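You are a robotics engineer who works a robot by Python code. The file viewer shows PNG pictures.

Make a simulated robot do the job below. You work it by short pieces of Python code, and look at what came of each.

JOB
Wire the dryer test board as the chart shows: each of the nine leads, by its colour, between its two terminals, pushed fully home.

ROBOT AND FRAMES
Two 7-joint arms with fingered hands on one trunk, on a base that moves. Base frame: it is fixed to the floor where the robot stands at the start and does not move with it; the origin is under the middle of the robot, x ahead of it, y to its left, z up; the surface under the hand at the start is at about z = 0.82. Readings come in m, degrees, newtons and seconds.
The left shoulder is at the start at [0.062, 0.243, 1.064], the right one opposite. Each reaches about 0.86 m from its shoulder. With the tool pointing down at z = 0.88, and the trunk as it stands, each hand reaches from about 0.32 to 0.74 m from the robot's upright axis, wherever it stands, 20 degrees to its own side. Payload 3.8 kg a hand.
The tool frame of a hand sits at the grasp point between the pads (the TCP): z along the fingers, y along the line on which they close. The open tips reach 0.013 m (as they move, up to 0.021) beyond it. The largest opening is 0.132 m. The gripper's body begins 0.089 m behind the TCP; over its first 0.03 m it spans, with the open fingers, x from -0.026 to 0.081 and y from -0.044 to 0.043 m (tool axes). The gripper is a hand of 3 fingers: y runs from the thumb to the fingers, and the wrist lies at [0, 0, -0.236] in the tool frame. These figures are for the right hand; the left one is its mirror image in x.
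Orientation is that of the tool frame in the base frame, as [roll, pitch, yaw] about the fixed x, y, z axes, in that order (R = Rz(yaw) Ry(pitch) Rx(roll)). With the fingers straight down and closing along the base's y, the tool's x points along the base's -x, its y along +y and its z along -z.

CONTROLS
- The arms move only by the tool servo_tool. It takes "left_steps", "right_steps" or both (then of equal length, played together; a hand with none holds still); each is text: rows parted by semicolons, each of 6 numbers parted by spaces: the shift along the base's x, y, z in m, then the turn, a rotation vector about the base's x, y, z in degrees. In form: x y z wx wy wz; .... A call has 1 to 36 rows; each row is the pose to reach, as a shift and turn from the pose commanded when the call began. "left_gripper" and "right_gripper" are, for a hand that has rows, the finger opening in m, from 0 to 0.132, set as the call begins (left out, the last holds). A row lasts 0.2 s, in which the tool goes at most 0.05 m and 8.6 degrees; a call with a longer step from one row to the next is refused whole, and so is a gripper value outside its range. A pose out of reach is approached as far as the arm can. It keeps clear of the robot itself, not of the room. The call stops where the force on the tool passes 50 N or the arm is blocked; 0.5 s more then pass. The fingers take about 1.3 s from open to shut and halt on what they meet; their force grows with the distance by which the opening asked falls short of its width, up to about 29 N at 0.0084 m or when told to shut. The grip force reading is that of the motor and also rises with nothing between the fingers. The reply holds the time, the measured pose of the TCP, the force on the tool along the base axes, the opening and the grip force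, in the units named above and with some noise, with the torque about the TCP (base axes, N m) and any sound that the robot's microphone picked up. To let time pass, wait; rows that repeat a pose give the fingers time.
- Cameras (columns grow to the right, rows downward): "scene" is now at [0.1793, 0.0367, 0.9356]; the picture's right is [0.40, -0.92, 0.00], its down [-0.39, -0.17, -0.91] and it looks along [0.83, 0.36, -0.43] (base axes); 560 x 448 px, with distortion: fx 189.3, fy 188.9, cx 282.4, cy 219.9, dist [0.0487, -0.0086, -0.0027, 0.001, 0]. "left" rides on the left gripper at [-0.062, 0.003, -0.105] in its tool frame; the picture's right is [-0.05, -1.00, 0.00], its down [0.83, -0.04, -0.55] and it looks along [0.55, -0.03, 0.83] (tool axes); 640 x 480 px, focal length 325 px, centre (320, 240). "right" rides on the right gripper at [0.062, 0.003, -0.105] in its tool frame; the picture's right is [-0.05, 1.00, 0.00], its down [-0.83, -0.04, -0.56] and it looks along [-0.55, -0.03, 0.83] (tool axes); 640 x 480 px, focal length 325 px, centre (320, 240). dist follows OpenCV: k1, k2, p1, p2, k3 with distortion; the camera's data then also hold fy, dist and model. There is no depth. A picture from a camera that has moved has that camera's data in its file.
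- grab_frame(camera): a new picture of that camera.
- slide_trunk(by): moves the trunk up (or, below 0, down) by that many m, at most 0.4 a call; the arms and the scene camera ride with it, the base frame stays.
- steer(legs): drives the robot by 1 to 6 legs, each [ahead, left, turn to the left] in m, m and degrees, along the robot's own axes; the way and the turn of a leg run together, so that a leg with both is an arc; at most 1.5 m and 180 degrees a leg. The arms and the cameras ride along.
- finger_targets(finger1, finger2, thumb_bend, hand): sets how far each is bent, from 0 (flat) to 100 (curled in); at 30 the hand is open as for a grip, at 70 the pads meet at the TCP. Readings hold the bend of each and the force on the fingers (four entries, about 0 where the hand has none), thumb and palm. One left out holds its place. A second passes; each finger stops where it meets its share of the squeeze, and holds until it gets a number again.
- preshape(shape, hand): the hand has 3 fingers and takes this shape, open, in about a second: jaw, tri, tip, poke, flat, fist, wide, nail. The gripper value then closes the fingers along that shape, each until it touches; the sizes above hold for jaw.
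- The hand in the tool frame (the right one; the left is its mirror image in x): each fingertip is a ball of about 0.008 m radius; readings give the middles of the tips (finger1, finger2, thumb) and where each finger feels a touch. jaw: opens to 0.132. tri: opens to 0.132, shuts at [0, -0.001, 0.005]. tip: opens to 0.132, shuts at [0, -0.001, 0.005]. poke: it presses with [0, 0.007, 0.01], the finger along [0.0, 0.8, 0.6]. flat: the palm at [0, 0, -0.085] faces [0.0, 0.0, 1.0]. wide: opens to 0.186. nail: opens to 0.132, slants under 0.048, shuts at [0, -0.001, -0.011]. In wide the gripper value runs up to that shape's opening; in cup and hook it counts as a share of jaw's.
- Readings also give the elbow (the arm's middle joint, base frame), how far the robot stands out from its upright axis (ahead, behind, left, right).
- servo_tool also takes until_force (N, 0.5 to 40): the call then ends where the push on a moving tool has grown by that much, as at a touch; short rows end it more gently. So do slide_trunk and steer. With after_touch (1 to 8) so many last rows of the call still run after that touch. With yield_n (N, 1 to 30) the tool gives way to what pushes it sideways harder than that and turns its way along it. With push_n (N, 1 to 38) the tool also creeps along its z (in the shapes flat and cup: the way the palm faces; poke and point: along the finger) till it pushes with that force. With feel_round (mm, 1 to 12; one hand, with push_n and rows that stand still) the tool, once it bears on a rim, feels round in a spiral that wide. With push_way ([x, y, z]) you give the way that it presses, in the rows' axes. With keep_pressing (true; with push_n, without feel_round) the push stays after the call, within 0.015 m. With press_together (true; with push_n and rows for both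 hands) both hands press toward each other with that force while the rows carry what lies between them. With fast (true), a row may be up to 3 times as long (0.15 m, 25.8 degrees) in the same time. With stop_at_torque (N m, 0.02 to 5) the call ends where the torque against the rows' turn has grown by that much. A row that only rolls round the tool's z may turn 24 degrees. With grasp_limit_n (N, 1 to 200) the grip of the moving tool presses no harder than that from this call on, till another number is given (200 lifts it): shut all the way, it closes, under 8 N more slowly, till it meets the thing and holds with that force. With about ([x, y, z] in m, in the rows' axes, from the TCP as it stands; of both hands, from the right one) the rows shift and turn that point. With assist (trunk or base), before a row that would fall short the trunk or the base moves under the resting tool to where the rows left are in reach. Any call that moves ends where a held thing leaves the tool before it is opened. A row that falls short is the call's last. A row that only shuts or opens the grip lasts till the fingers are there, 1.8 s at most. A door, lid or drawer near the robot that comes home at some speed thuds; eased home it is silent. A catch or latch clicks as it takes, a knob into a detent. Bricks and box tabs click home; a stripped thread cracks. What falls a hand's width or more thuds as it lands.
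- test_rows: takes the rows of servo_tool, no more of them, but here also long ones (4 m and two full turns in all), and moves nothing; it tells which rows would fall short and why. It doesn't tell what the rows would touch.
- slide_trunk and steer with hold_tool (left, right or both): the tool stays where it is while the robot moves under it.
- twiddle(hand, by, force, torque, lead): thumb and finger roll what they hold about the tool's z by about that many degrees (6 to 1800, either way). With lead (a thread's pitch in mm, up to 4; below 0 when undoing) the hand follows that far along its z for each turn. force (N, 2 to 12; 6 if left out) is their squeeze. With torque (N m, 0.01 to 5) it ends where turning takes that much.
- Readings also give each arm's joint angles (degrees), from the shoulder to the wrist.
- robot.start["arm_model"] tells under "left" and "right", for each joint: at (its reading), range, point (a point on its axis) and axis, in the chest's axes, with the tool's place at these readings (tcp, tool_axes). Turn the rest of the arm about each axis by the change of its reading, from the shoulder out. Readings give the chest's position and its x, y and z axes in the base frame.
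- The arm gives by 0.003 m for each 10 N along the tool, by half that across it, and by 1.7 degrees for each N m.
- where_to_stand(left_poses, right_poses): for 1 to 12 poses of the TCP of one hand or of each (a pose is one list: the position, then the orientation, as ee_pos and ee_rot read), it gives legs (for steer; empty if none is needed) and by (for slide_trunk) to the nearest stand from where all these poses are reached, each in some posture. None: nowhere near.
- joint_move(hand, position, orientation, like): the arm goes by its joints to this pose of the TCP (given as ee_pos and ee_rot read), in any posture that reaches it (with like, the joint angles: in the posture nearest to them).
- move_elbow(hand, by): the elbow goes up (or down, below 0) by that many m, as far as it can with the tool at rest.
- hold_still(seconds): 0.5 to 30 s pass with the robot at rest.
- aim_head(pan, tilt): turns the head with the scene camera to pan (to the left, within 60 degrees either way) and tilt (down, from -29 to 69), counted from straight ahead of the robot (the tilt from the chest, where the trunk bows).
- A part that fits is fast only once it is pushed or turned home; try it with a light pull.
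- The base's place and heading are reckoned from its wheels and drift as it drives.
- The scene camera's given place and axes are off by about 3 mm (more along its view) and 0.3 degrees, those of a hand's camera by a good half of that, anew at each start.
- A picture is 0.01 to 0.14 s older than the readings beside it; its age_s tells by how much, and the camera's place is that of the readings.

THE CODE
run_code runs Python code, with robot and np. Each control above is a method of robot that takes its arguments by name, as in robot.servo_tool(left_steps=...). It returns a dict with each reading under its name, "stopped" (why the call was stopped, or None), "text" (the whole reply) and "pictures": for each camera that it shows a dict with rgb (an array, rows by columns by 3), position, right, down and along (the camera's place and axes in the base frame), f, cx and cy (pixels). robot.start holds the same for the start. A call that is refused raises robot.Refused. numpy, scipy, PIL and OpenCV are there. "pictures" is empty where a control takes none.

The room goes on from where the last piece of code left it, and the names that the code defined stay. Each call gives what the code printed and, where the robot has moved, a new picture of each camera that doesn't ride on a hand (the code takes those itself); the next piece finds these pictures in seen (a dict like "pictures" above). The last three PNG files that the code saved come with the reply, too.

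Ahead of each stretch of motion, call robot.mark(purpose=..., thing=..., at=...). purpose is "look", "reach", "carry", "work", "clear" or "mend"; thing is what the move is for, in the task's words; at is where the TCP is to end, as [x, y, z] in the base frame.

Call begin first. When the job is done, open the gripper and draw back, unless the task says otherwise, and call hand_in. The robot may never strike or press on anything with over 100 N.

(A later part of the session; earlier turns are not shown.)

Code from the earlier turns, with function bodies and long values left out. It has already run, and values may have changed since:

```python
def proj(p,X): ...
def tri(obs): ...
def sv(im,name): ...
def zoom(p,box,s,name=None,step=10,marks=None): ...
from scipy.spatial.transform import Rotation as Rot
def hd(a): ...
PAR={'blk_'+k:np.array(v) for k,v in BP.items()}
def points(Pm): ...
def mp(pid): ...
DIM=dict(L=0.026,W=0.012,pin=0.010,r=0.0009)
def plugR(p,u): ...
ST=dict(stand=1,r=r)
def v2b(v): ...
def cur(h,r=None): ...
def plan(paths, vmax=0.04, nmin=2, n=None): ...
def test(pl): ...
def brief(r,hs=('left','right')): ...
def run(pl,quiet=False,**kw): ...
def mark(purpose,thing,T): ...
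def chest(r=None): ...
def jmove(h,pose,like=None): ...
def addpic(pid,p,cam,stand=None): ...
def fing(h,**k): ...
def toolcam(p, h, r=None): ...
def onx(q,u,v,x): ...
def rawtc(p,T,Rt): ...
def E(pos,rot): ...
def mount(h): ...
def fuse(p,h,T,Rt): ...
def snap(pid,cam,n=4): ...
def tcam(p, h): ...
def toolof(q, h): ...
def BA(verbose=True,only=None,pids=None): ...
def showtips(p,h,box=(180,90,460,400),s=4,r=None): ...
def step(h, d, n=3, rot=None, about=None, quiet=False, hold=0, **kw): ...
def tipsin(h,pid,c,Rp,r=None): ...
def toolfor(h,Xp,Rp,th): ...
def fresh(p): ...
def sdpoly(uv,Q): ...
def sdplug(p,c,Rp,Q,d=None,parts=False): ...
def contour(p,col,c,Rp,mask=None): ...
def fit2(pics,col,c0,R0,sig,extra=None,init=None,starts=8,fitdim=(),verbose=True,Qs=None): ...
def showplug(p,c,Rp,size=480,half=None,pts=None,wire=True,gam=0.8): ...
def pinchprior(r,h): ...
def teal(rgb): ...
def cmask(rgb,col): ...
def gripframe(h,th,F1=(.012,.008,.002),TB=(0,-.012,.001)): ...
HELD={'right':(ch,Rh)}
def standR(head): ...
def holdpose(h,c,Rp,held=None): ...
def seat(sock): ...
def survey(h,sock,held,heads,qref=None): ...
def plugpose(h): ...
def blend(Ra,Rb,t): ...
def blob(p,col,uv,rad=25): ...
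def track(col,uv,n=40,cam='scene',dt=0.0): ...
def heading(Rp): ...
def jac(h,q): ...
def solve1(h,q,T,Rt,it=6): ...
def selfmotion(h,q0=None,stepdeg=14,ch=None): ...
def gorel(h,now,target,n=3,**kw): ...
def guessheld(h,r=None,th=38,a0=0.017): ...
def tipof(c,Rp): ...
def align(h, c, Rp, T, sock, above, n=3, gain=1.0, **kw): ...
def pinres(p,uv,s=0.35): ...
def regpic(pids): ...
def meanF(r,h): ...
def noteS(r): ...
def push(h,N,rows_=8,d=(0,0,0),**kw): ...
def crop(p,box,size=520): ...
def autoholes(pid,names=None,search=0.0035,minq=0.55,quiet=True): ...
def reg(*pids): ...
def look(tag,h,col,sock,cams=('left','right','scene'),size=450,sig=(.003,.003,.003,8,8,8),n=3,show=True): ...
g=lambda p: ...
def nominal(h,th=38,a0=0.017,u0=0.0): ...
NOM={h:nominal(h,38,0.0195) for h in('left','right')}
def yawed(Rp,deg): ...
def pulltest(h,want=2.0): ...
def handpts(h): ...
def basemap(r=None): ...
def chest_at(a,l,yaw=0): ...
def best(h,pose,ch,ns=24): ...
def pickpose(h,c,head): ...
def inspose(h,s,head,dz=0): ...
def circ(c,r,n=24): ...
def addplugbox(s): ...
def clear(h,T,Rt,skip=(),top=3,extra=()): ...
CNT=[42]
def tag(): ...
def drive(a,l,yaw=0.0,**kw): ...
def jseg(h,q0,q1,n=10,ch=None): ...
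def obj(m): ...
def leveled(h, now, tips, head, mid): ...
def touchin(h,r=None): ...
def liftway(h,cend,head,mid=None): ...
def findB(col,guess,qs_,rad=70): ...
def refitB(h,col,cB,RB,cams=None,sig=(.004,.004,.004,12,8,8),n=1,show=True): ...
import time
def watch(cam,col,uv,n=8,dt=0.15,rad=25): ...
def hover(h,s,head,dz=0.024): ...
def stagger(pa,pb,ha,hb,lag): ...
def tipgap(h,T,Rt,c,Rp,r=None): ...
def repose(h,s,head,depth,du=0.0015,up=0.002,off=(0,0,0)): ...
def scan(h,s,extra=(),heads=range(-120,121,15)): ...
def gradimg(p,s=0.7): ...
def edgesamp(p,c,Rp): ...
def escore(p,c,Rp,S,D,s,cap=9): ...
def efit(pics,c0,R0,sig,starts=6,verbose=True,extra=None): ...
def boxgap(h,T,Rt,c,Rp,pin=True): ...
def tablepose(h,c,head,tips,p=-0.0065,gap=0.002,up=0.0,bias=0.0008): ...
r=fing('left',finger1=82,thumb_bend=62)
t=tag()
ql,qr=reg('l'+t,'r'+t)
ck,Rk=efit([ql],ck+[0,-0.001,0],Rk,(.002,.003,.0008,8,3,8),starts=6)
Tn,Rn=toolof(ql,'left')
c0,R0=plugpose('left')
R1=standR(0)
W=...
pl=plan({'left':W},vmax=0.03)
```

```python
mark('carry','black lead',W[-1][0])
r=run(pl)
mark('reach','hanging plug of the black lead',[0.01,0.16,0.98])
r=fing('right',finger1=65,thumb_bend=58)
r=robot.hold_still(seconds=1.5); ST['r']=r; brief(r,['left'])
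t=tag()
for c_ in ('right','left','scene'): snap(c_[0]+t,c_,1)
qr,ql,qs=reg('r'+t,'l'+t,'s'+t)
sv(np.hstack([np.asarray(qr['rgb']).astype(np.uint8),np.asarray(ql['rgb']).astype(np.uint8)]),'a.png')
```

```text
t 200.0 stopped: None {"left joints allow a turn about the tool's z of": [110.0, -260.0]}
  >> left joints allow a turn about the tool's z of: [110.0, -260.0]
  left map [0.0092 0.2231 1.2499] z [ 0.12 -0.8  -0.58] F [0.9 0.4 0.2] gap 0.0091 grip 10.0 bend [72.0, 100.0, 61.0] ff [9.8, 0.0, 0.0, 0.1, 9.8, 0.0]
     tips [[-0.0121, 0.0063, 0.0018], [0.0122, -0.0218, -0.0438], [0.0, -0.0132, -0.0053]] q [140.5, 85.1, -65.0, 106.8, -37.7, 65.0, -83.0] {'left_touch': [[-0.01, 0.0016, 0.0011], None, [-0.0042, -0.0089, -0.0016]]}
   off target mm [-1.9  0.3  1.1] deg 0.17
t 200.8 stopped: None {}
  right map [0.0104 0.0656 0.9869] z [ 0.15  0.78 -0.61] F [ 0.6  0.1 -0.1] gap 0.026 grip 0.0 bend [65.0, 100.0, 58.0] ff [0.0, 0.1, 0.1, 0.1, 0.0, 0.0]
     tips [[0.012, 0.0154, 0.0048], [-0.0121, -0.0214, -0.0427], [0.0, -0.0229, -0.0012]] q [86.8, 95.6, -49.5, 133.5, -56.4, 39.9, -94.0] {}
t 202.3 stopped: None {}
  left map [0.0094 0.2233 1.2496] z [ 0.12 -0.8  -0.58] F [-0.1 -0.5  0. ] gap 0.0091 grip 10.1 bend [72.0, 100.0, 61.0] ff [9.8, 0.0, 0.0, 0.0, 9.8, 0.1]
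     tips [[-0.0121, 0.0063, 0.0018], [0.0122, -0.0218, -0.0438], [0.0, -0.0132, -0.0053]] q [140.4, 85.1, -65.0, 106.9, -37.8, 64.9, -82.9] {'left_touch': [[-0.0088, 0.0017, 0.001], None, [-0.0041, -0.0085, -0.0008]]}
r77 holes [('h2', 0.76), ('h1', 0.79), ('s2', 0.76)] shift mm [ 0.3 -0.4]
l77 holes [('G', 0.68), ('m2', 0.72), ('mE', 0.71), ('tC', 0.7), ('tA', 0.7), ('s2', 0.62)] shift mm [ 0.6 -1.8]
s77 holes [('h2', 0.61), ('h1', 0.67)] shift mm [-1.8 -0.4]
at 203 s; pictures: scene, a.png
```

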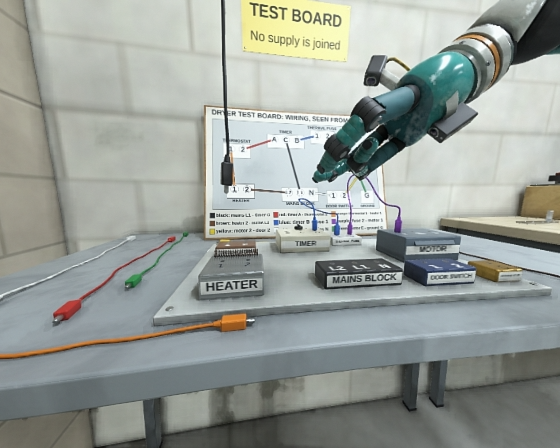

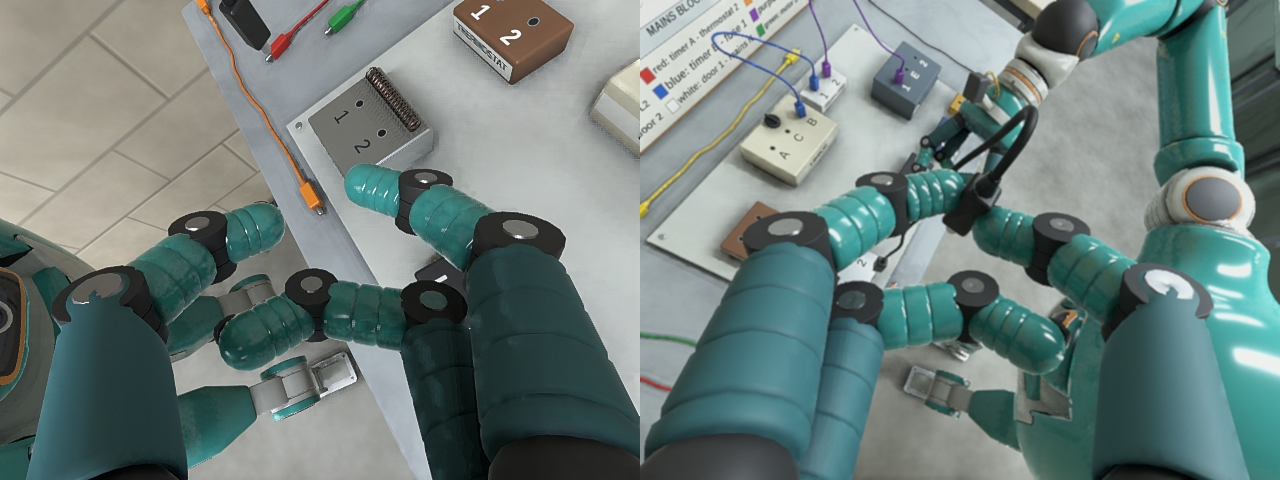

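```python
XB,e=tri([(qr,246,22),(qs,227,173),(ql,240,265)]); print(XB,e)
cB,RB=efit([qr,qs,ql],XB,standR(90),(.003,.003,.003,25,8,8),starts=8)
print(cB,heading(RB),RB[:,0])
sv(np.hstack([showplug(qr,cB,RB,450),showplug(qs,cB,RB,450),showplug(ql,cB,RB,450)]),'c.png')
```

```text
[0.02448935 0.18244784 0.98663158] [array([-1.23,  1.29]), array([-1.06,  0.15]), array([-0.27, -1.31])]
efit shift [-0.2  0.7 -0. ] turn [-18.4   8.6   3.9] scores [466, 402, 226, 226, 206, 179, 164, 164] 2nd [ 0.4  0.4 -1.8 -0.7 -2.7 -0.5]
[0.02519454 0.18246266 0.98679139] 108.79641418806818 [ 0.04276823  0.15693255 -0.98668285]
at 203 s; pictures: c.png
```

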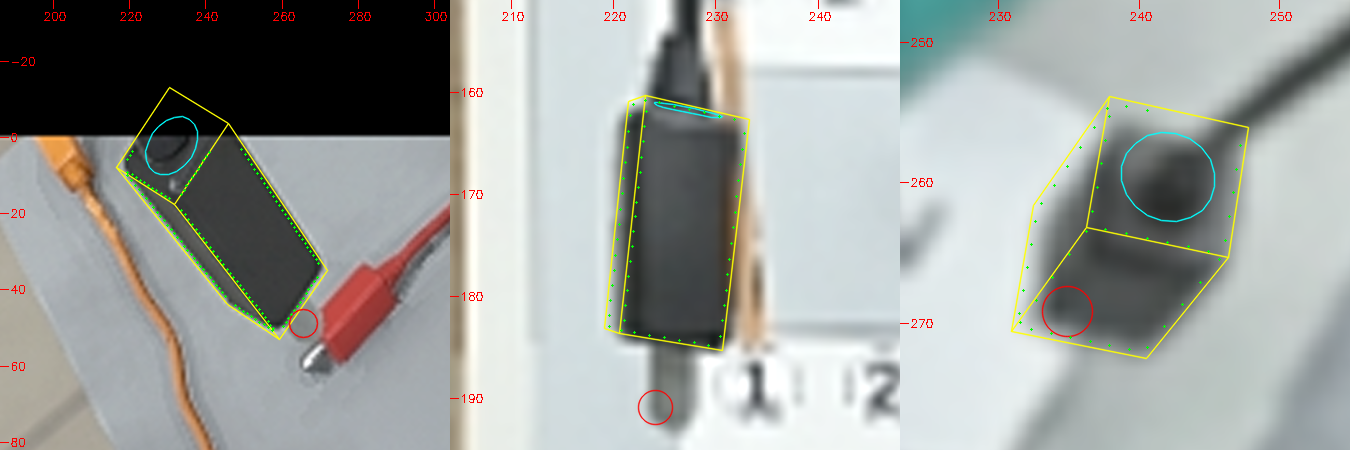

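```python
def refitE(h,cB,RB,cams=None,sig=(.004,.004,.004,12,6,6),n=1,show=True,starts=6,col=None):
    t=tag(); cams=cams or (h,'scene','right' if h=='left' else 'left')
    for c_ in cams: snap(c_[0]+t,c_,n)
    qs_=reg(*[c_[0]+t for c_ in cams])
    if col: cB,RB=fit2(qs_,col,cB,RB,sig,starts=4); sig=np.array(sig)*0.6
    c,Rp=efit(qs_,cB,RB,sig,starts=starts); Tn,Rn=toolof(qs_[0],h)
    print(' c',c.round(4),'head',round(heading(Rp),1),'axis',Rp[:,0].round(3),'tips',tipsin(h,h[0]+t,c,Rp).tolist())
    if show: sv(np.hstack([showplug(q,c,Rp,450,half=80 if c_==h else None) for q,c_ in zip(qs_,cams)]),'c.png')
    return c,Rp,Tn,Rn
Tn,Rn=toolof(qr,'right'); RB=plugR([0.03,0.07,-1],-hd(106))
G_=holdpose('right',cB,RB,NOM['right']); P_=(G_[0]+RB[:,2]*0.026,G_[1])
r=gorel('right',(Tn,Rn),P_,6)
cB,RB,Tn,Rn=refitE('right',cB,RB,sig=(.003,.006,.006,12,6,6),starts=10)
```

```text
move mm [24.7 86.9 -0.5] turn [ 3.7 -2.4 16.1]
t 205.3 stopped: None {"right joints allow a turn about the tool's z of": [350.0, -80.0]}
  >> right joints allow a turn about the tool's z of: [350.0, -80.0]
  right map [0.036  0.1508 0.9859] z [-0.06  0.83 -0.56] F [ 0.4 -1.1 -0.8] gap 0.0265 grip 0.0 bend [65.0, 100.0, 58.0] ff [0.0, 0.1, 0.1, 0.1, 0.1, 0.1]
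     tips [[0.012, 0.0154, 0.0048], [-0.0121, -0.0214, -0.0427], [0.0, -0.0229, -0.0012]] q [91.7, 71.9, -52.2, 118.7, -58.0, 48.5, -104.4] {}
r78 holes [('h2', 0.74), ('s1', 0.7)] shift mm [ 0.9 -2.2]
s78 holes [('d1', 0.62), ('h2', 0.69), ('h1', 0.62)] shift mm [-0.8 -0.2]
l78 holes [('m2', 0.72), ('mE', 0.7), ('tC', 0.69), ('tA', 0.69), ('s2', 0.66), ('s1', 0.55)] shift mm [1.2 0. ]
efit shift [0.1 2.  7.4] turn [ 0.8  0.2 -2.2] scores [272, 263, 203, 201, 173, 155, 132, 111, 93, 43] 2nd [-0.1 -0.1 -0.6  0.3  1.7 -0.3]
 c [0.0292 0.1759 0.9863] head 105.4 axis [-0.009  0.063 -0.998] tips [[-2.8, 19.2, 20.8], [-24.4, -31.7, 54.5], [-8.6, -20.7, 15.8]]
at 205 s; pictures: scene, c.png
```

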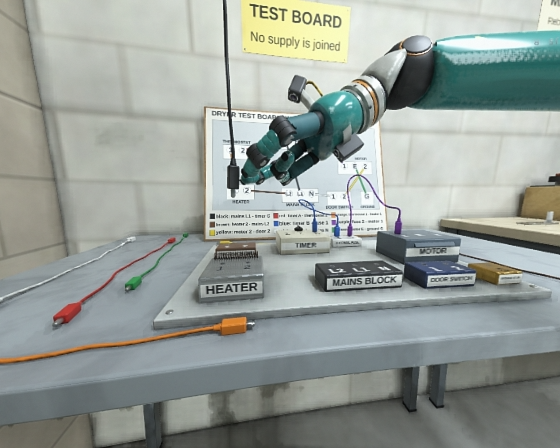

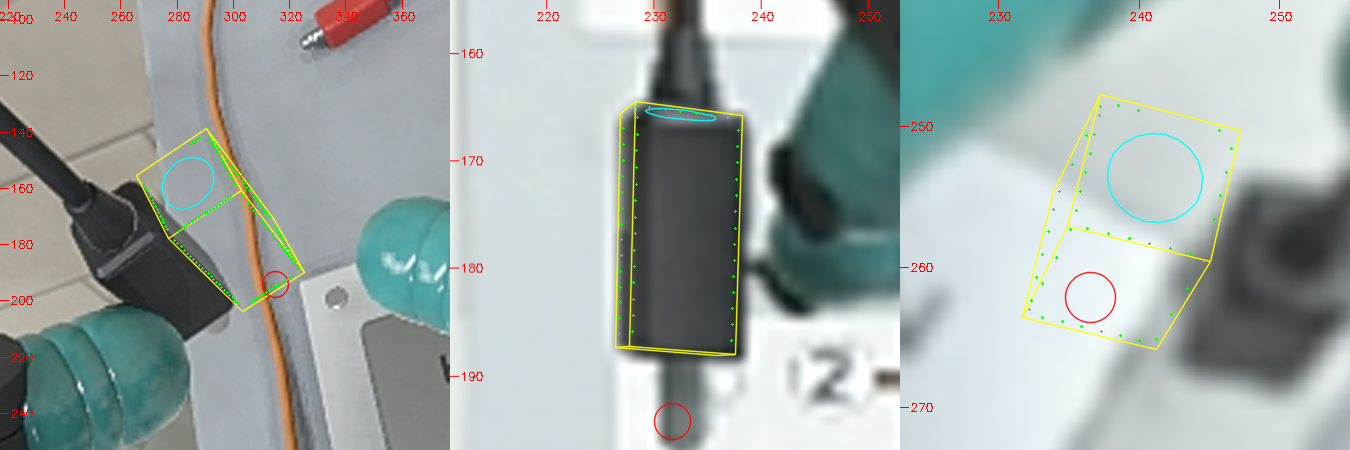

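```python
t=str(CNT[0]); qr,qs,ql=[fresh(mp(k+t)) for k in 'rsl']
XB,e=tri([(qr,268,188),(qs,232,176),(ql,249.5,261.5)]); print(XB,e)
def darkc(p,uv,rad=14):
    g=np.asarray(p['rgb']).astype(float); m=(g.max(2)<100)&(np.ptp(g,axis=2)<18); x0,y0=int(uv[0]),int(uv[1]); s=m[y0-rad:y0+rad,x0-rad:x0+rad]; ys,xs=np.nonzero(s); return np.round([xs.mean()+x0-rad,ys.mean()+y0-rad],1)
for k in range(8):
    p=robot.grab_frame(camera='left')['pictures']['left']; print(darkc(p,(247,262),16),end=' '); time.sleep(0.15)
cB,RB,Tn,Rn=refitE('right',XB,RB,sig=(.003,.004,.004,12,6,6),starts=8)
```

```text
[0.01620133 0.17460347 0.98612773] [array([ 1.01, -0.87]), array([0.08, 0.03]), array([0.46, 0.06])]
[251.4 259.2] [251.4 259.3] [251.4 259.3] [251.4 259.2] [251.4 259.2] [251.4 259.1] [251.4 259.2] [251.4 259.3] r79 holes [('h2', 0.74), ('s1', 0.7)] shift mm [ 0.9 -2.2]
s79 holes [('G', 0.56), ('d1', 0.62), ('h2', 0.69), ('h1', 0.62)] shift mm [-1.1 -0.1]
l79 holes [('m2', 0.72), ('mE', 0.7), ('tC', 0.69), ('tA', 0.69), ('s2', 0.67), ('s1', 0.56)] shift mm [1.2 0. ]
efit shift [1.2 1.2 0.4] turn [-1.7 -0.6  1.5] scores [485, 474, 473, 464, 462, 462, 461, 460] 2nd [-0.5  0.1 -0.1 -0.2 -0.8 -0.1]
 c [0.0175 0.1746 0.9849] head 107.1 axis [ 0.02   0.06  -0.998] tips [[-3.1, 30.2, 23.5], [-25.7, -21.0, 55.9], [-10.0, -9.3, 17.4]]
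at 205 s; pictures: c.png
```

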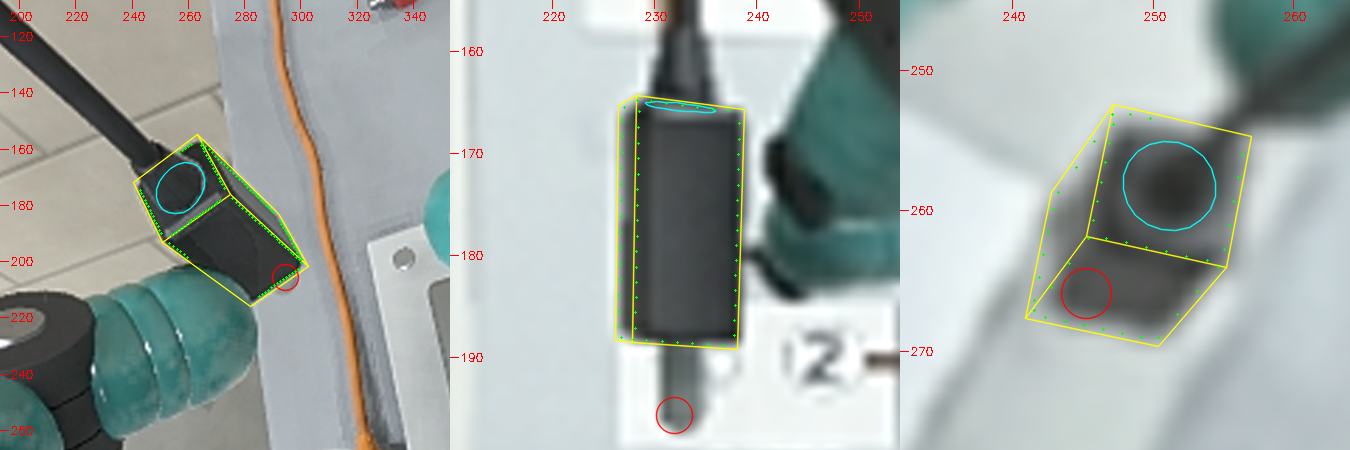

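```python
def midgrasp(h,cB,RB,Tn,Rn,du=0.0008,up=0.0015):
    G_=holdpose(h,cB-RB[:,2]*du-RB[:,0]*up,RB,NOM[h]); d=G_[0]-Tn; w=Rot.from_matrix(G_[1]@Rn.T).as_rotvec(degrees=True); u=RB[:,2]; dl=d-u*(d@u); du_=u*(d@u)
    fr=[(.35,.08),(.75,.25),(1,.55),(1,.85),(1,1)] if np.linalg.norm(dl)>0.004 else [(.4,.2),(.9,.6),(1,.9),(1,1)]
    print('move',(d*1e3).round(1),w.round(1)); mark('reach','hanging plug',G_[0])
    r=robot.servo_tool(**{h+'_steps':'; '.join('%.5f %.5f %.5f %.3f %.3f %.3f'%(*v2b(dl*a+du_*b),*v2b(w*a)) for a,b in fr)}); ST['r']=r; return r
r=midgrasp('right',cB,RB,Tn,Rn)
cB,RB,Tn,Rn=refitE('right',cB,RB,sig=(.003,.004,.004,8,5,5),starts=6)
```

```text
move [-16.   18.3   1.4] [-0.5  0.5  1. ]
r80 holes [('h2', 0.64)] shift mm [ 0.4 -0.7]
s80 holes [('G', 0.58), ('h2', 0.66), ('h1', 0.6)] shift mm [-1.5 -0.1]
l80 holes [('m2', 0.73), ('mE', 0.72), ('tC', 0.69), ('tA', 0.69), ('s2', 0.65)] shift mm [0.8 0.2]
efit shift [-0.6 -1.3  0.3] turn [ 0.1 -0.1 -0.5] scores [389, 389, 386, 386, 385, 377] 2nd [-0. -0. -0. -0.  0.  0.]
 c [0.0163 0.1739 0.9855] head 106.9 axis [ 0.012  0.054 -0.998] tips [[-1.9, 21.7, -0.7], [-24.7, -29.1, 32.5], [-8.9, -17.9, -6.3]]
at 207 s; pictures: scene, c.png
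```

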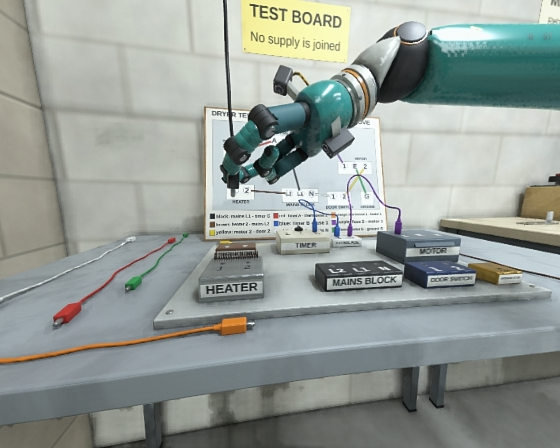

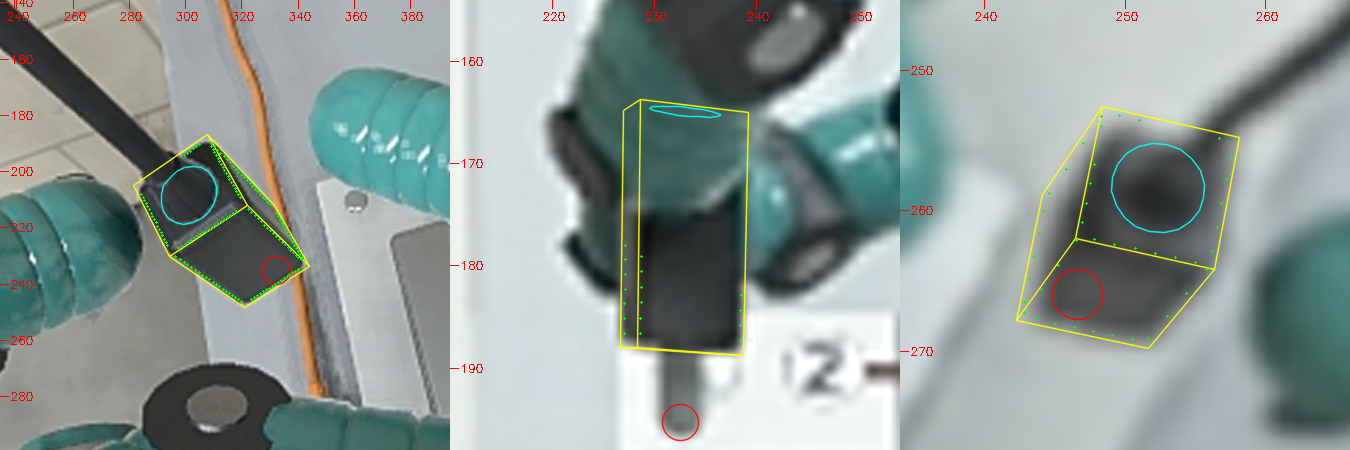

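```python
r=fing('right',finger1=82,thumb_bend=63)
cB,RB,Tn,Rn=refitE('right',cB,RB,sig=(.002,.003,.003,12,8,10),n=3,starts=10)
HELD['right']=(Rn.T@(cB-Tn),Rn.T@RB); print(touchin('right'))
for hr in(-30,-25,-20,-15,-10,-5,0):
    P_=holdpose('right',seat('tC'),standR(hr)); print(hr,clear('right',*P_,top=3),best('right',P_,chest()))
```

```text
t 207.8 stopped: None {}
  right map [0.019  0.1709 0.9868] z [-0.07  0.82 -0.56] F [ 0.4  0.1 -0.4] gap 0.0036 grip 14.9 bend [76.0, 100.0, 62.0] ff [15.3, 0.1, 0.0, 0.0, 14.8, 0.0]
     tips [[0.0118, -0.0015, -0.0034], [-0.0121, -0.0214, -0.0427], [0.0002, -0.0162, -0.0006]] q [93.9, 69.8, -53.8, 121.0, -61.2, 47.2, -99.0] {'right_touch': [[0.0096, -0.0024, -0.0027], None, [0.0034, -0.013, -0.0016]]}
r81 no holes
s81 holes [('d1', 0.62), ('h2', 0.68), ('h1', 0.61)] shift mm [-1.3 -0.1]
l81 holes [('m2', 0.72), ('mE', 0.72), ('tC', 0.69), ('tA', 0.7), ('s2', 0.66)] shift mm [0.9 0.4]
efit shift [-2.2 -0.1  2.3] turn [ 5.3 -2.5 16.9] scores [209, 208, 203, 201, 196, 194, 175, 170, 164, 92] 2nd [ 0.   0.1  0.  -0.1 -0.  -0.1]
 c [0.0168 0.1716 0.9876] head 101.3 axis [ 0.302  0.082 -0.95 ] tips [[-7.6, 8.5, -3.0], [-27.9, -18.4, 34.2], [-7.7, -10.4, -4.3]]
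[[-6.5, 6.3, -2.8], None, [-8.3, -5.8, -4.0]]
-30 [('timer/f2m', 0), ('knob/th', 2), ('knobdisc/th', 7)] (30, [127, 45, -107, 105, -133, 84, 76], 1.16)
-25 [('timer/f2m', 0), ('knob/th', 3), ('plug_tB/f1', 6)] (28, [127, 47, -108, 108, -136, 80, 74], 1.17)
-20 [('timer/f2m', 0), ('knob/th', 4), ('plug_tB/f1', 5)] (22, [122, 51, -102, 110, -141, 80, 68], 1.15)
-15 [('timer/f2m', 0), ('knob/th', 4), ('plug_tB/f1', 4)] (20, [124, 54, -106, 112, -143, 74, 68], 1.16)
-10 [('timer/f2m', -1), ('plug_tB/f1', 2), ('knob/th', 5)] (15, [110, 58, -89, 114, -149, 76, 54], 1.1)
-5 [('timer/f2m', -1), ('plug_tB/f1', 0), ('wire_tB/f1', 4)] (14, [114, 61, -95, 115, -149, 68, 54], 1.12)
0 [('plug_tB/f1', -2), ('timer/f2m', -1), ('wire_tB/f1', 2)] (13, [109, 64, -89, 116, -150, 64, 47], 1.11)
at 208 s; pictures: scene, c.png
```

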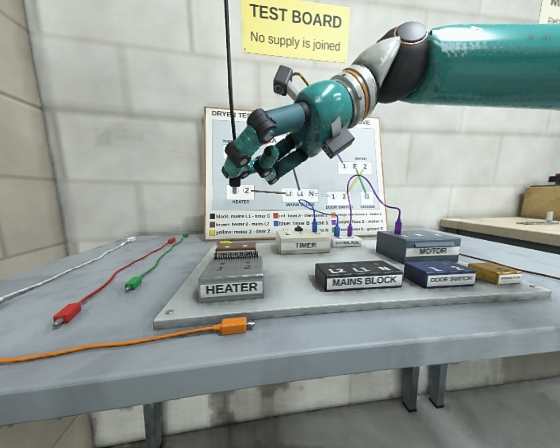

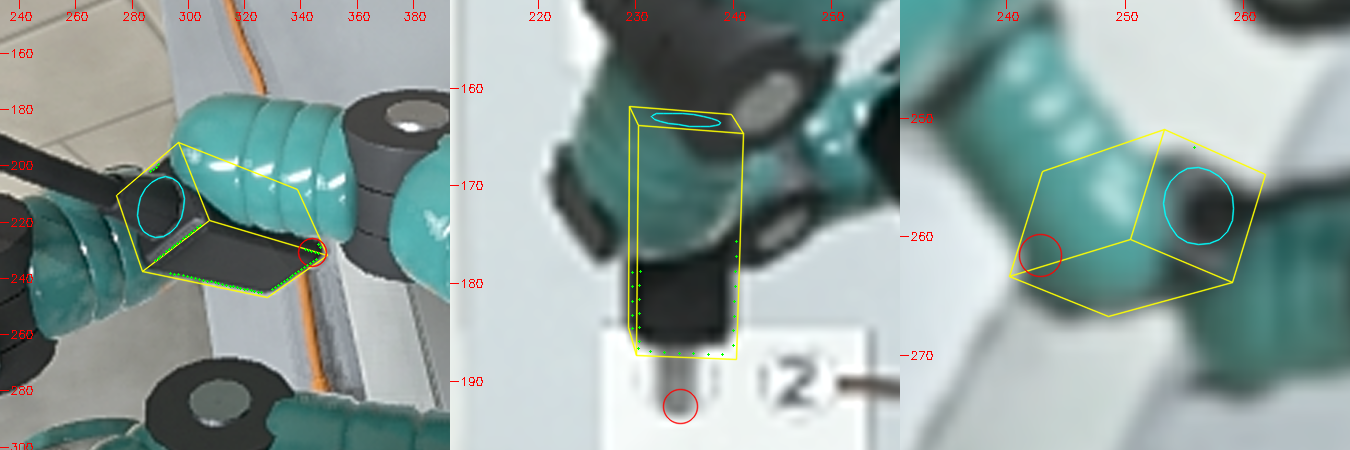

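```python
mark('mend','hanging plug of the black lead',cur('right')[0]+[0,-0.002,-0.002])
r=fing('right',finger1=65,thumb_bend=59)
cB,RB,Tn,Rn=refitE('right',np.array([0.0165,0.174,0.9855]),plugR([0.012,0.054,-1],-hd(107)),sig=(.002,.004,.004,8,5,5),starts=8)
```

```text
t 208.9 stopped: None {}
  right map [0.019  0.171  0.9869] z [-0.07  0.82 -0.56] F [-0.   1.5  0. ] gap 0.0242 grip 0.1 bend [65.0, 100.0, 60.0] ff [0.0, 0.0, 0.0, 0.0, 0.0, 0.0]
     tips [[0.0121, 0.0165, 0.0051], [-0.0121, -0.0214, -0.0427], [0.0008, -0.0194, -0.0011]] q [93.9, 69.8, -53.8, 121.0, -61.2, 47.2, -99.0] {}
r82 holes [('h2', 0.65)] shift mm [ 0.9 -1.1]
s82 holes [('G', 0.58), ('d1', 0.6), ('h2', 0.67), ('h1', 0.61)] shift mm [-1.3 -0.1]
l82 holes [('m2', 0.73), ('mE', 0.71), ('tC', 0.69), ('tA', 0.69), ('s2', 0.65)] shift mm [0.9 0.3]
efit shift [-0.1  0.3  0.3] turn [-0.2 -0.2  0.3] scores [388, 385, 383, 383, 370, 332, 325, 323] 2nd [ 0.6  0.3 -0.2 -0.5 -0.1 -0.4]
 c [0.0168 0.1738 0.9856] head 107.3 axis [ 0.019  0.052 -0.998] tips [[-1.2, 21.9, -1.0], [-24.6, -29.9, 31.8], [-8.3, -15.2, -5.9]]
at 209 s; pictures: scene, c.png
```

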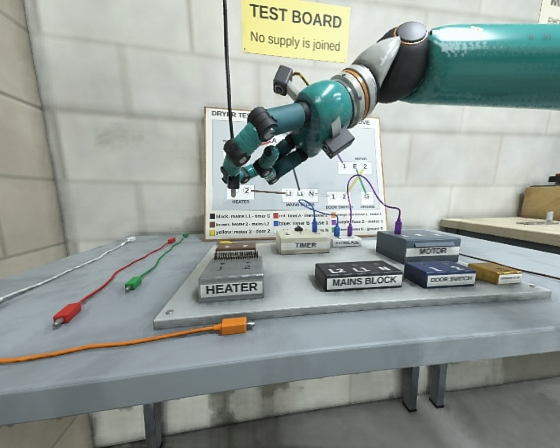

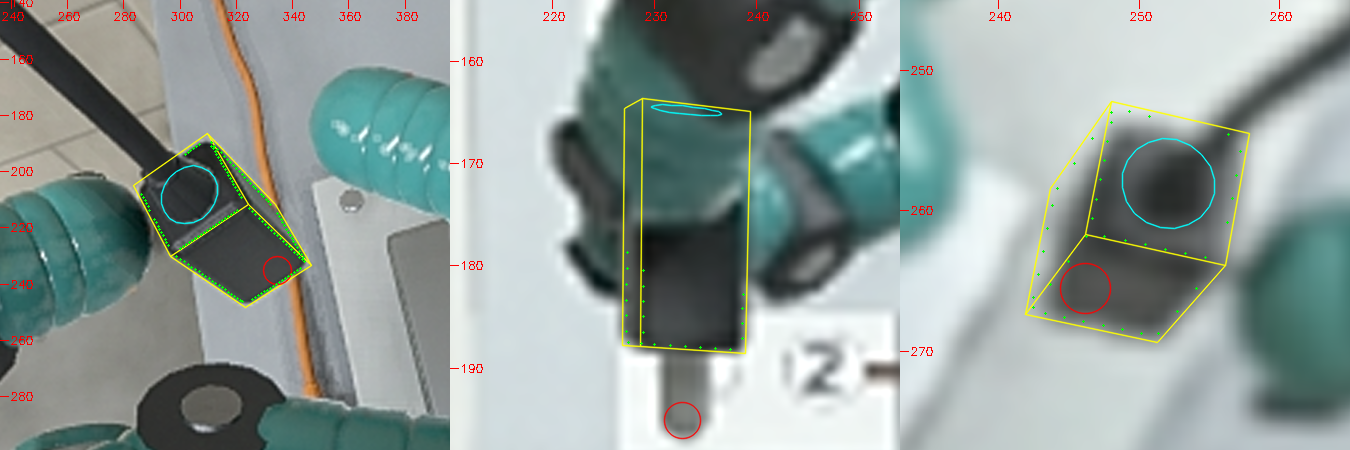

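```python
r=step('right',RB@np.array([0.0,-0.001,0.0021]),2,quiet=True)
r=fing('right',finger1=80,thumb_bend=65)
cB,RB,Tn,Rn=refitE('right',cB,RB,sig=(.002,.003,.003,12,8,10),n=3,starts=10)
HELD['right']=(Rn.T@(cB-Tn),Rn.T@RB); print(touchin('right'))
for hr in(-30,-25,-20,-15,-10,-5,0):
    P_=holdpose('right',seat('tC'),standR(hr)); print(hr,clear('right',*P_,top=3),best('right',P_,chest()))
```

```text
t 211.0 stopped: None {}
  right map [0.0181 0.1686 0.987 ] z [-0.07  0.82 -0.56] F [0.8 0.4 0.5] gap 0.0079 grip 17.4 bend [71.0, 100.0, 66.0] ff [18.0, 0.0, 0.1, 0.1, 18.0, 0.1]
     tips [[0.0122, 0.009, 0.0012], [-0.0121, -0.0214, -0.0427], [0.0001, -0.0103, -0.0011]] q [93.6, 70.2, -53.5, 121.1, -60.8, 47.3, -99.4] {'right_touch': [[0.009, 0.0046, 0.0013], None, [0.0036, -0.0054, -0.0017]]}
r83 no holes
s83 holes [('G', 0.59), ('d1', 0.56), ('h2', 0.67), ('h1', 0.6)] shift mm [-1.3 -0.1]
l83 holes [('m2', 0.72), ('mE', 0.71), ('tC', 0.69), ('tA', 0.69), ('s2', 0.65)] shift mm [0.9 0.4]
efit shift [1.6 2.5 2.9] turn [1.  0.3 4.8] scores [210, 210, 210, 210, 202, 200, 138, 137, 130, 120] 2nd [-0.  -0.  -0.  -0.  -0.   0.1]
 c [0.0201 0.1719 0.984 ] head 106.3 axis [ 0.097  0.081 -0.992] tips [[-7.2, 11.2, -0.6], [-29.5, -31.4, 33.0], [-7.8, -11.7, -0.8]]
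[[-6.6, 5.8, -0.9], None, [-8.7, -5.8, -0.0]]
-30 [('knob/th', 6), ('knobdisc/th', 9), ('timer/f2m', 10)] None
-25 [('knob/th', 7), ('timer/f2m', 10), ('knobdisc/th', 10)] (29, [130, 40, -109, 98, -123, 85, 64], 1.17)
-20 [('knob/th', 8), ('timer/f2m', 10), ('knobdisc/th', 11)] (28, [125, 44, -102, 101, -129, 87, 59], 1.15)
-15 [('knob/th', 9), ('timer/f2m', 10), ('plug_tB/f1', 10)] (33, [128, 46, -106, 105, -130, 81, 58], 1.17)
-10 [('knob/f1', 9), ('plug_tB/f1', 9), ('timer/f2m', 10)] (30, [127, 49, -105, 108, -134, 79, 55], 1.17)
-5 [('plug_tB/f1', 7), ('knob/f1', 9), ('timer/f2m', 10)] (25, [120, 53, -98, 110, -139, 79, 48], 1.14)
0 [('plug_tB/f1m', 5), ('knob/f1', 8), ('wire_tB/f1m', 9)] (22, [118, 56, -95, 112, -141, 75, 43], 1.13)
at 211 s; pictures: scene, c.png
```

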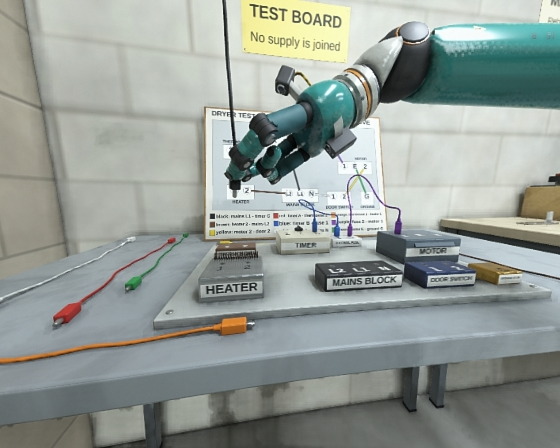

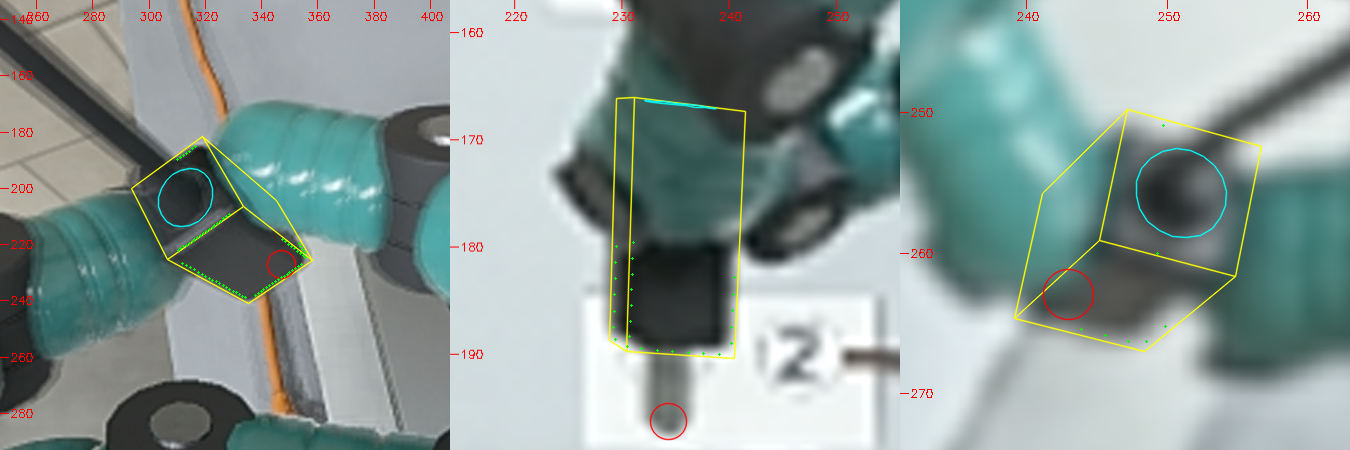

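```python
PR=hover('right','tC',-13,0.016); PL=holdpose('left',[0.19,0.20,1.04],standR(-75)); mid=(PR[0]+[-0.03,0.012,0.04],yawed(PR[1],12))
pl=plan({'right':[mid,PR],'left':[PL]},vmax=0.028); print(len(pl['left']),test(pl)); print([clear('right',*p,top=1)[0] for p in pl['right']])
print([round(np.linalg.norm(a[0]-b[0]),2) for a,b in zip(pl['left'],pl['right'])])
```

```text
18 every row is in reach
left fingertips at the last pose, as now bent (base frame): [[0.566, 0.473, 1.044], [0.515, 0.494, 1.061], [0.543, 0.469, 1.045]]
right fingertips at the last pose, as now bent (base frame): [[0.622, 0.3, 0.918], [0.593, 0.346, 0.941], [0.624, 0.322, 0.919]]
[('coil/f2m', 110), ('coil/f1m', 110), ('coil/f1m', 108), ('coil/f1m', 107), ('coil/f1', 105), ('coil/f1', 105), ('coil/th', 103), ('coil/th', 102), ('coil/th', 102), ('coil/th', 104), ('timer/f1', 105), ('timer/f1', 97), ('wire_tB/f1', 86), ('wire_tB/f1', 69), ('wire_tB/f1', 52), ('wire_tB/f1', 30), ('wire_tB/f1', 18), ('wire_tB/f1', 14)]
[np.float64(0.26), np.float64(0.26), np.float64(0.25), np.float64(0.24), np.float64(0.23), np.float64(0.22), np.float64(0.21), np.float64(0.2), np.float64(0.2), np.float64(0.19), np.float64(0.19), np.float64(0.19), np.float64(0.19), np.float64(0.19), np.float64(0.19), np.float64(0.2), np.float64(0.21), np.float64(0.21)]
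at 211 s; pictures: scene
```

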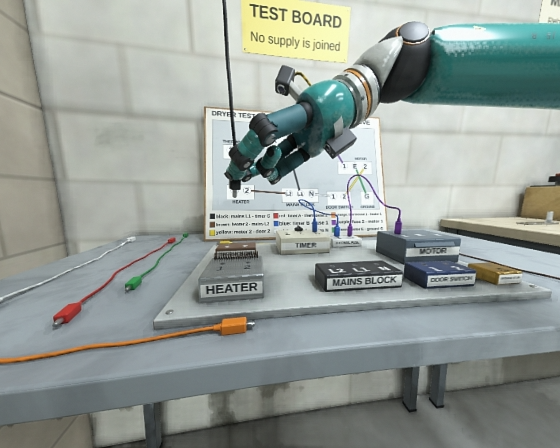

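```python
def lookE(h,sock,cams=('left','right','scene'),sig=(.0015,.0015,.0015,4,4,4),n=3,starts=4,size=450,upd=True):
    t=tag()
    for c_ in cams: snap(c_[0]+t,c_,n)
    qs_=reg(*[c_[0]+t for c_ in cams]); Tn,Rn=toolof(qs_[cams.index(h)],h); cw,Rw=Tn+Rn@HELD[h][0],Rn@HELD[h][1]; X=points(PAR)[sock]
    c1,R1_=efit(qs_,cw,Rw,sig,starts=starts); print('  tip-hole mm',((tipof(c1,R1_)-X)*1e3).round(1),'prior',((tipof(cw,Rw)-X)*1e3).round(1),'axis',R1_[:,0].round(3),'head',round(heading(R1_),1))
    sv(np.hstack([showplug(q,c1,R1_,size,half=56 if c_==h else None,pts=[X]) for q,c_ in zip(qs_,cams)]),'f.png')
    if upd: HELD[h]=(Rn.T@(c1-Tn),Rn.T@R1_)
    return c1,R1_,Tn,Rn
mark('carry','black lead to timer C',PR[0])
r=run(pl)
c,Rp,Tn,Rn=lookE('right','tC',cams=('right','left','scene')); t=str(CNT[0])
sv(np.hstack([np.asarray(mp('r'+t)['rgb']).astype(np.uint8),np.asarray(mp('l'+t)['rgb']).astype(np.uint8)]),'a.png')
```

```text
t 215.3 stopped: None {"left joints allow a turn about the tool's z of": [90.0, -320.0], "right joints allow a turn about the tool's z of": [150.0, -250.0]}
  >> left joints allow a turn about the tool's z of: [90.0, -320.0]
  >> right joints allow a turn about the tool's z of: [150.0, -250.0]
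  right map [0.2384 0.0429 0.9157] z [ 0.74 -0.26 -0.62] F [-1.5 -0.   0.8] gap 0.0078 grip 18.6 bend [70.0, 100.0, 67.0] ff [18.7, 0.0, 0.0, 0.0, 18.5, 0.0]
     tips [[0.0124, 0.0106, 0.0019], [-0.0121, -0.0214, -0.0427], [0.0001, -0.0079, -0.0026]] q [104.9, 48.2, -71.9, 106.8, -144.3, 98.0, 36.9] {'right_touch': [[0.0089, 0.0073, 0.0011], None, [0.0027, -0.0028, -0.0011]]}
  left map [0.188  0.2077 1.0365] z [ 0.32 -0.74 -0.59] F [ 0.2 -0.5 -0.3] gap 0.009 grip 9.6 bend [71.0, 100.0, 61.0] ff [9.9, 0.0, 0.1, 0.1, 9.9, 0.0]
     tips [[-0.0121, 0.0063, 0.0018], [0.0122, -0.0218, -0.0438], [0.0, -0.0132, -0.0053]] q [120.3, 74.8, -80.7, 102.8, -59.5, 37.5, -86.4] {'left_touch': [[-0.0089, 0.0017, 0.0006], None, [-0.0039, -0.0093, -0.0012]]}
   off target mm [-0.2 -0.6  1.1] deg 0.23
   off target mm [-1.1 -0.2 -2.3] deg 0.16
r84 holes [('s2', 0.62)] shift mm [-0.8 -1.1]
l84 holes [('m2', 0.75), ('N', 0.79), ('h1', 0.62), ('tC', 0.69), ('tA', 0.72), ('s2', 0.92), ('s1', 0.87)] shift mm [ 0.1 -0.8]
s84 holes [('h2', 0.61), ('h1', 0.69)] shift mm [-1.7 -0.1]
efit shift [2.5 1.2 0.4] turn [-5.1 -4.6 -3.8] scores [126, 125, 123, 117] 2nd [-1.5  0.6  1.1 -0.8  1.1 -0.2]
  tip-hole mm [-2.   0.8 15.3] prior [ 0.2  0.1 17.7] axis [-0.065  0.082 -0.995] head -7.6
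at 215 s; pictures: scene, f.png, a.png
```

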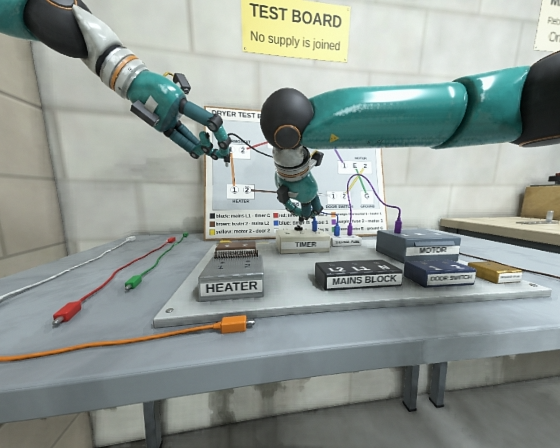

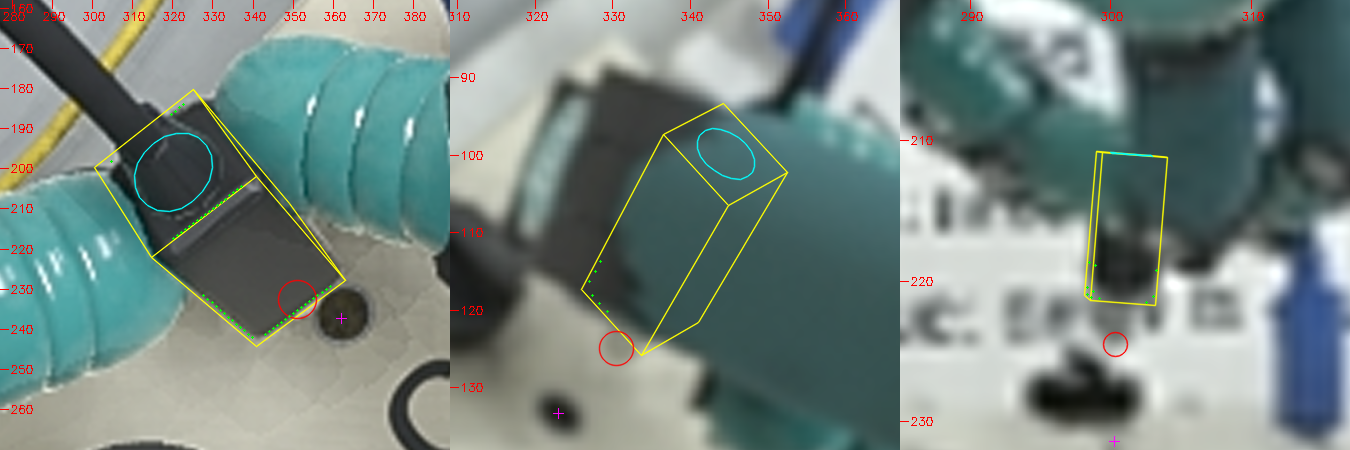

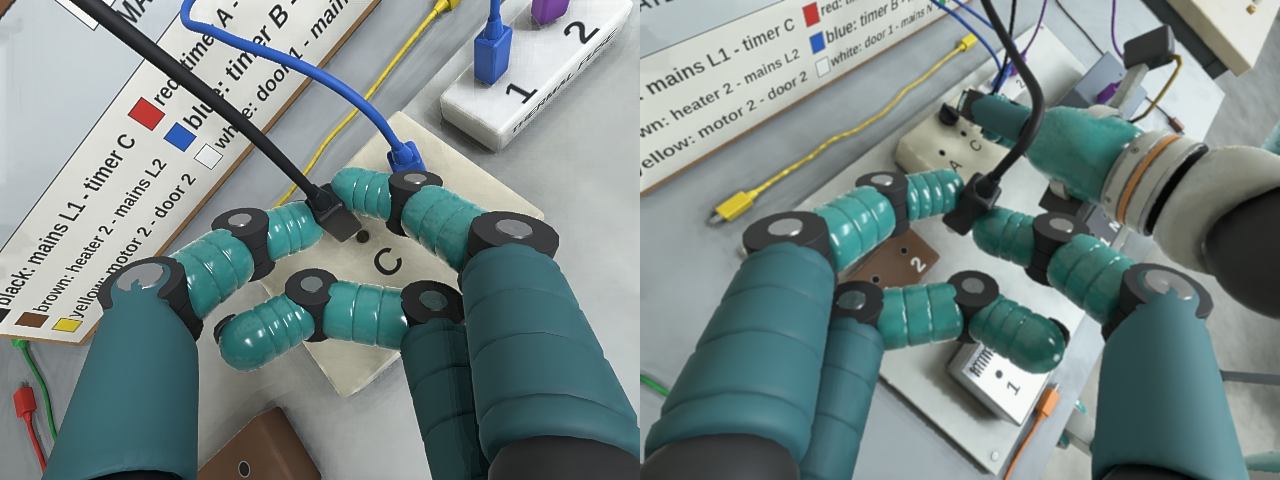

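```python
qr,ql,qs=[fresh(mp(k+t)) for k in 'rls']; tp=tipof(c,Rp); X=points(PAR)['tC']
g=lambda q,gm:dict(q,rgb=255*(np.asarray(q['rgb'])/255.)**gm)
sv(np.hstack([zoom(ql,(315,105,355,145),14,step=5,marks=[proj(ql,tp),proj(ql,X)]),zoom(qs,(286,205,316,235),560/30,step=5,marks=[proj(qs,tp),proj(qs,X)]),zoom(g(qr,0.55),(295,175,375,255),7,step=5,marks=[proj(qr,tp),proj(qr,X)])]),'c.png')
```

```text
at 215 s; pictures: c.png
```

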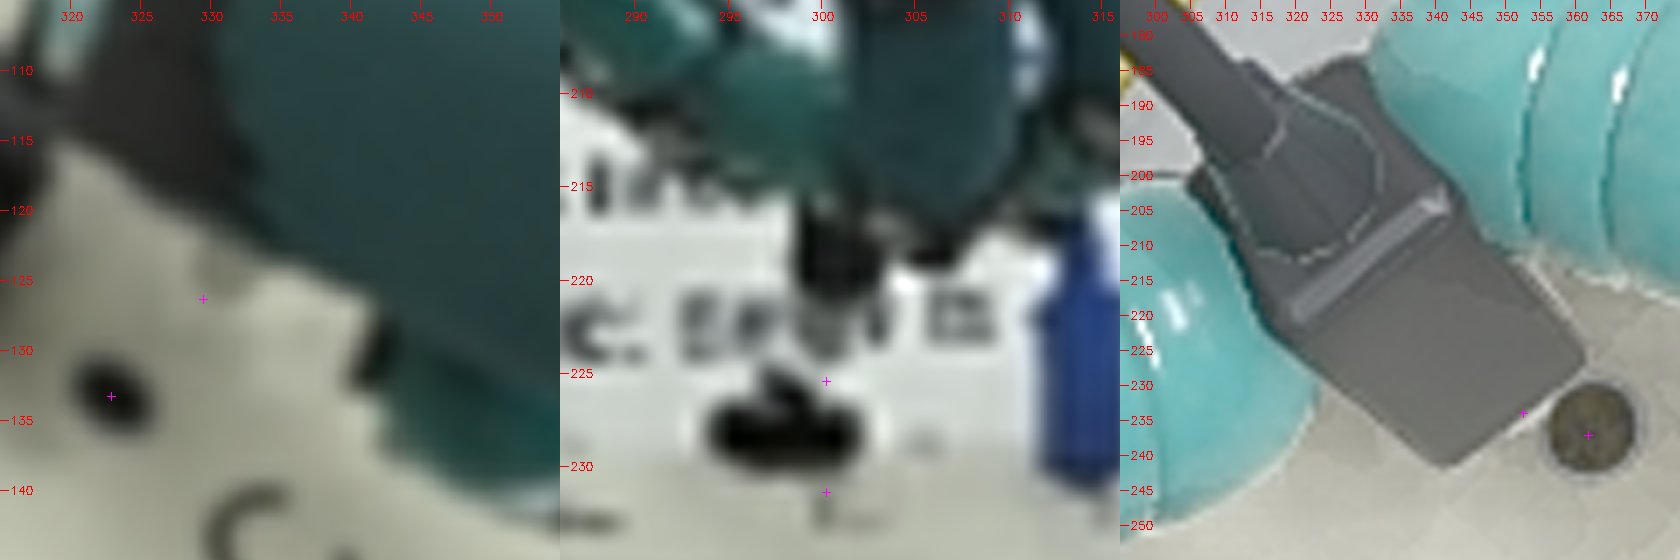

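```python
Xp,e=tri([(ql,331.2,123.8),(qr,350.7,231.3),(qs,300.3,223.3)]); print(((Xp-[0,0,0.0022]-X)*1e3).round(1),e)
Xp,e=tri([(ql,331.2,123.8),(qr,350.7,231.3)]); print(((Xp-[0,0,0.0022]-X)*1e3).round(1),e)
ex=lambda c_,R_:((((c_+R_[:,0]*(DIM['L']/2+DIM['pin']-0.0022))-Xp)/0.0004)**2).sum()
c,Rp=efit([qr],c,Rp,(.002,.002,.002,5,5,5),starts=6,extra=ex); print(((tipof(c,Rp)-X)*1e3).round(1),Rp[:,0].round(3),heading(Rp),tipsin('right','r'+t,c,Rp))
sv(showplug(qr,c,Rp,600,half=50,gam=0.55),'c.png')
```

```text
[-2.2  0.7 17.9] [array([ 0.44, -0.22]), array([-1.28,  0.24]), array([0.05, 0.18])]
[-2.   0.3 16.7] [array([0.03, 0.09]), array([-0.11, -0.17])]
efit shift [-1.4  0.3  1.3] turn [-1.5  3.1 -1.3] scores [113, 110, 106, 106, 105, 83] 2nd [-0.   0.1  0.1 -0.3 -0.   0.3]
[-1.9  0.9 16.8] [-0.008  0.097 -0.995] -6.349653201369424 [[ -8.3  10.4  -0.7]
 [-26.4 -39.1  28.2]
 [ -7.8 -12.2  -1.3]]
at 215 s; pictures: c.png
```

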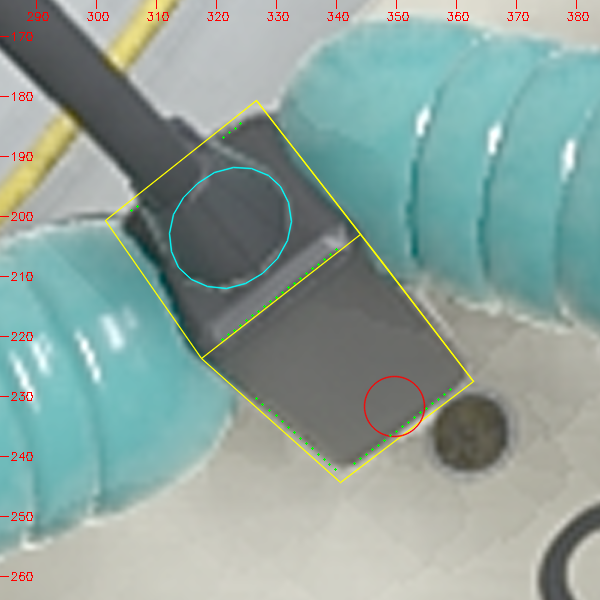

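```python
HELD['right']=(Rn.T@(c-Tn),Rn.T@Rp)
mark('carry','black plug into timer C',cur('right')[0]+[0.002,0,-0.027])
r=align('right',c+[0,-0.0003,0],Rp,Tn,'tC',0.003,quiet=True,n=4)
r=step('right',[0,0,-0.012],8,until_force=3)
c,Rp,Tn,Rn=lookE('right','tC',cams=('right','left'),sig=(.001,.001,.001,3,3,3),upd=False); print(clear('right',Tn+[0,0,-0.007],Rn))
```

```text
align mm [  1.9  -0.6 -13.8] tilt [-5.6 -0.5  0. ]
t 218.2 stopped: stopped in row 5 (right hand): the force on the tool changed by as much as was asked; the commanded pose now lies on the row's line, as far along as the tool got {"right joints allow a turn about the tool's z of": [150.0, -240.0], 'stopped in row 5 (right hand)': "the force on the tool changed by as much as was asked; the commanded pose now lies on the row's line, as far along as the tool got"}
  >> right joints allow a turn about the tool's z of: [150.0, -240.0]
  >> stopped in row 5 (right hand): the force on the tool changed by as much as was asked; the commanded pose now lies on the row's line, as far along as the tool got
  right map [0.2406 0.0443 0.8957] z [ 0.75 -0.32 -0.58] F [ 0.2 -1.1  0.3] gap 0.0078 grip 19.4 bend [69.0, 100.0, 67.0] ff [19.2, 0.1, 0.0, 0.0, 18.6, 0.1]
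     tips [[0.0124, 0.0106, 0.0019], [-0.0121, -0.0214, -0.0427], [0.0001, -0.0079, -0.0026]] q [109.2, 46.0, -81.2, 104.4, -144.1, 97.4, 39.1] {'right_touch': [[0.009, 0.006, 0.0008], None, [0.0032, -0.0035, -0.0006]]}
r85 no holes
l85 holes [('h1', 0.63), ('tA', 0.66), ('s2', 0.9), ('s1', 0.85)] shift mm [-0.4  0.3]
efit shift [ 0.2  0.4 -0. ] turn [0.  0.4 0.4] scores [87, 83, 74, 59] 2nd [ 0.   0.  -0.   0.1 -0.2 -0.1]
  tip-hole mm [ 0.4 -1.4 -3.1] prior [ 0.3 -0.9 -2.9] axis [ 0.002 -0.01  -1.   ] head -6.4
[('knob/f1', 9), ('timer/f2m', 10), ('plug_tB/f1', 10)]
at 218 s; pictures: scene, f.png
```

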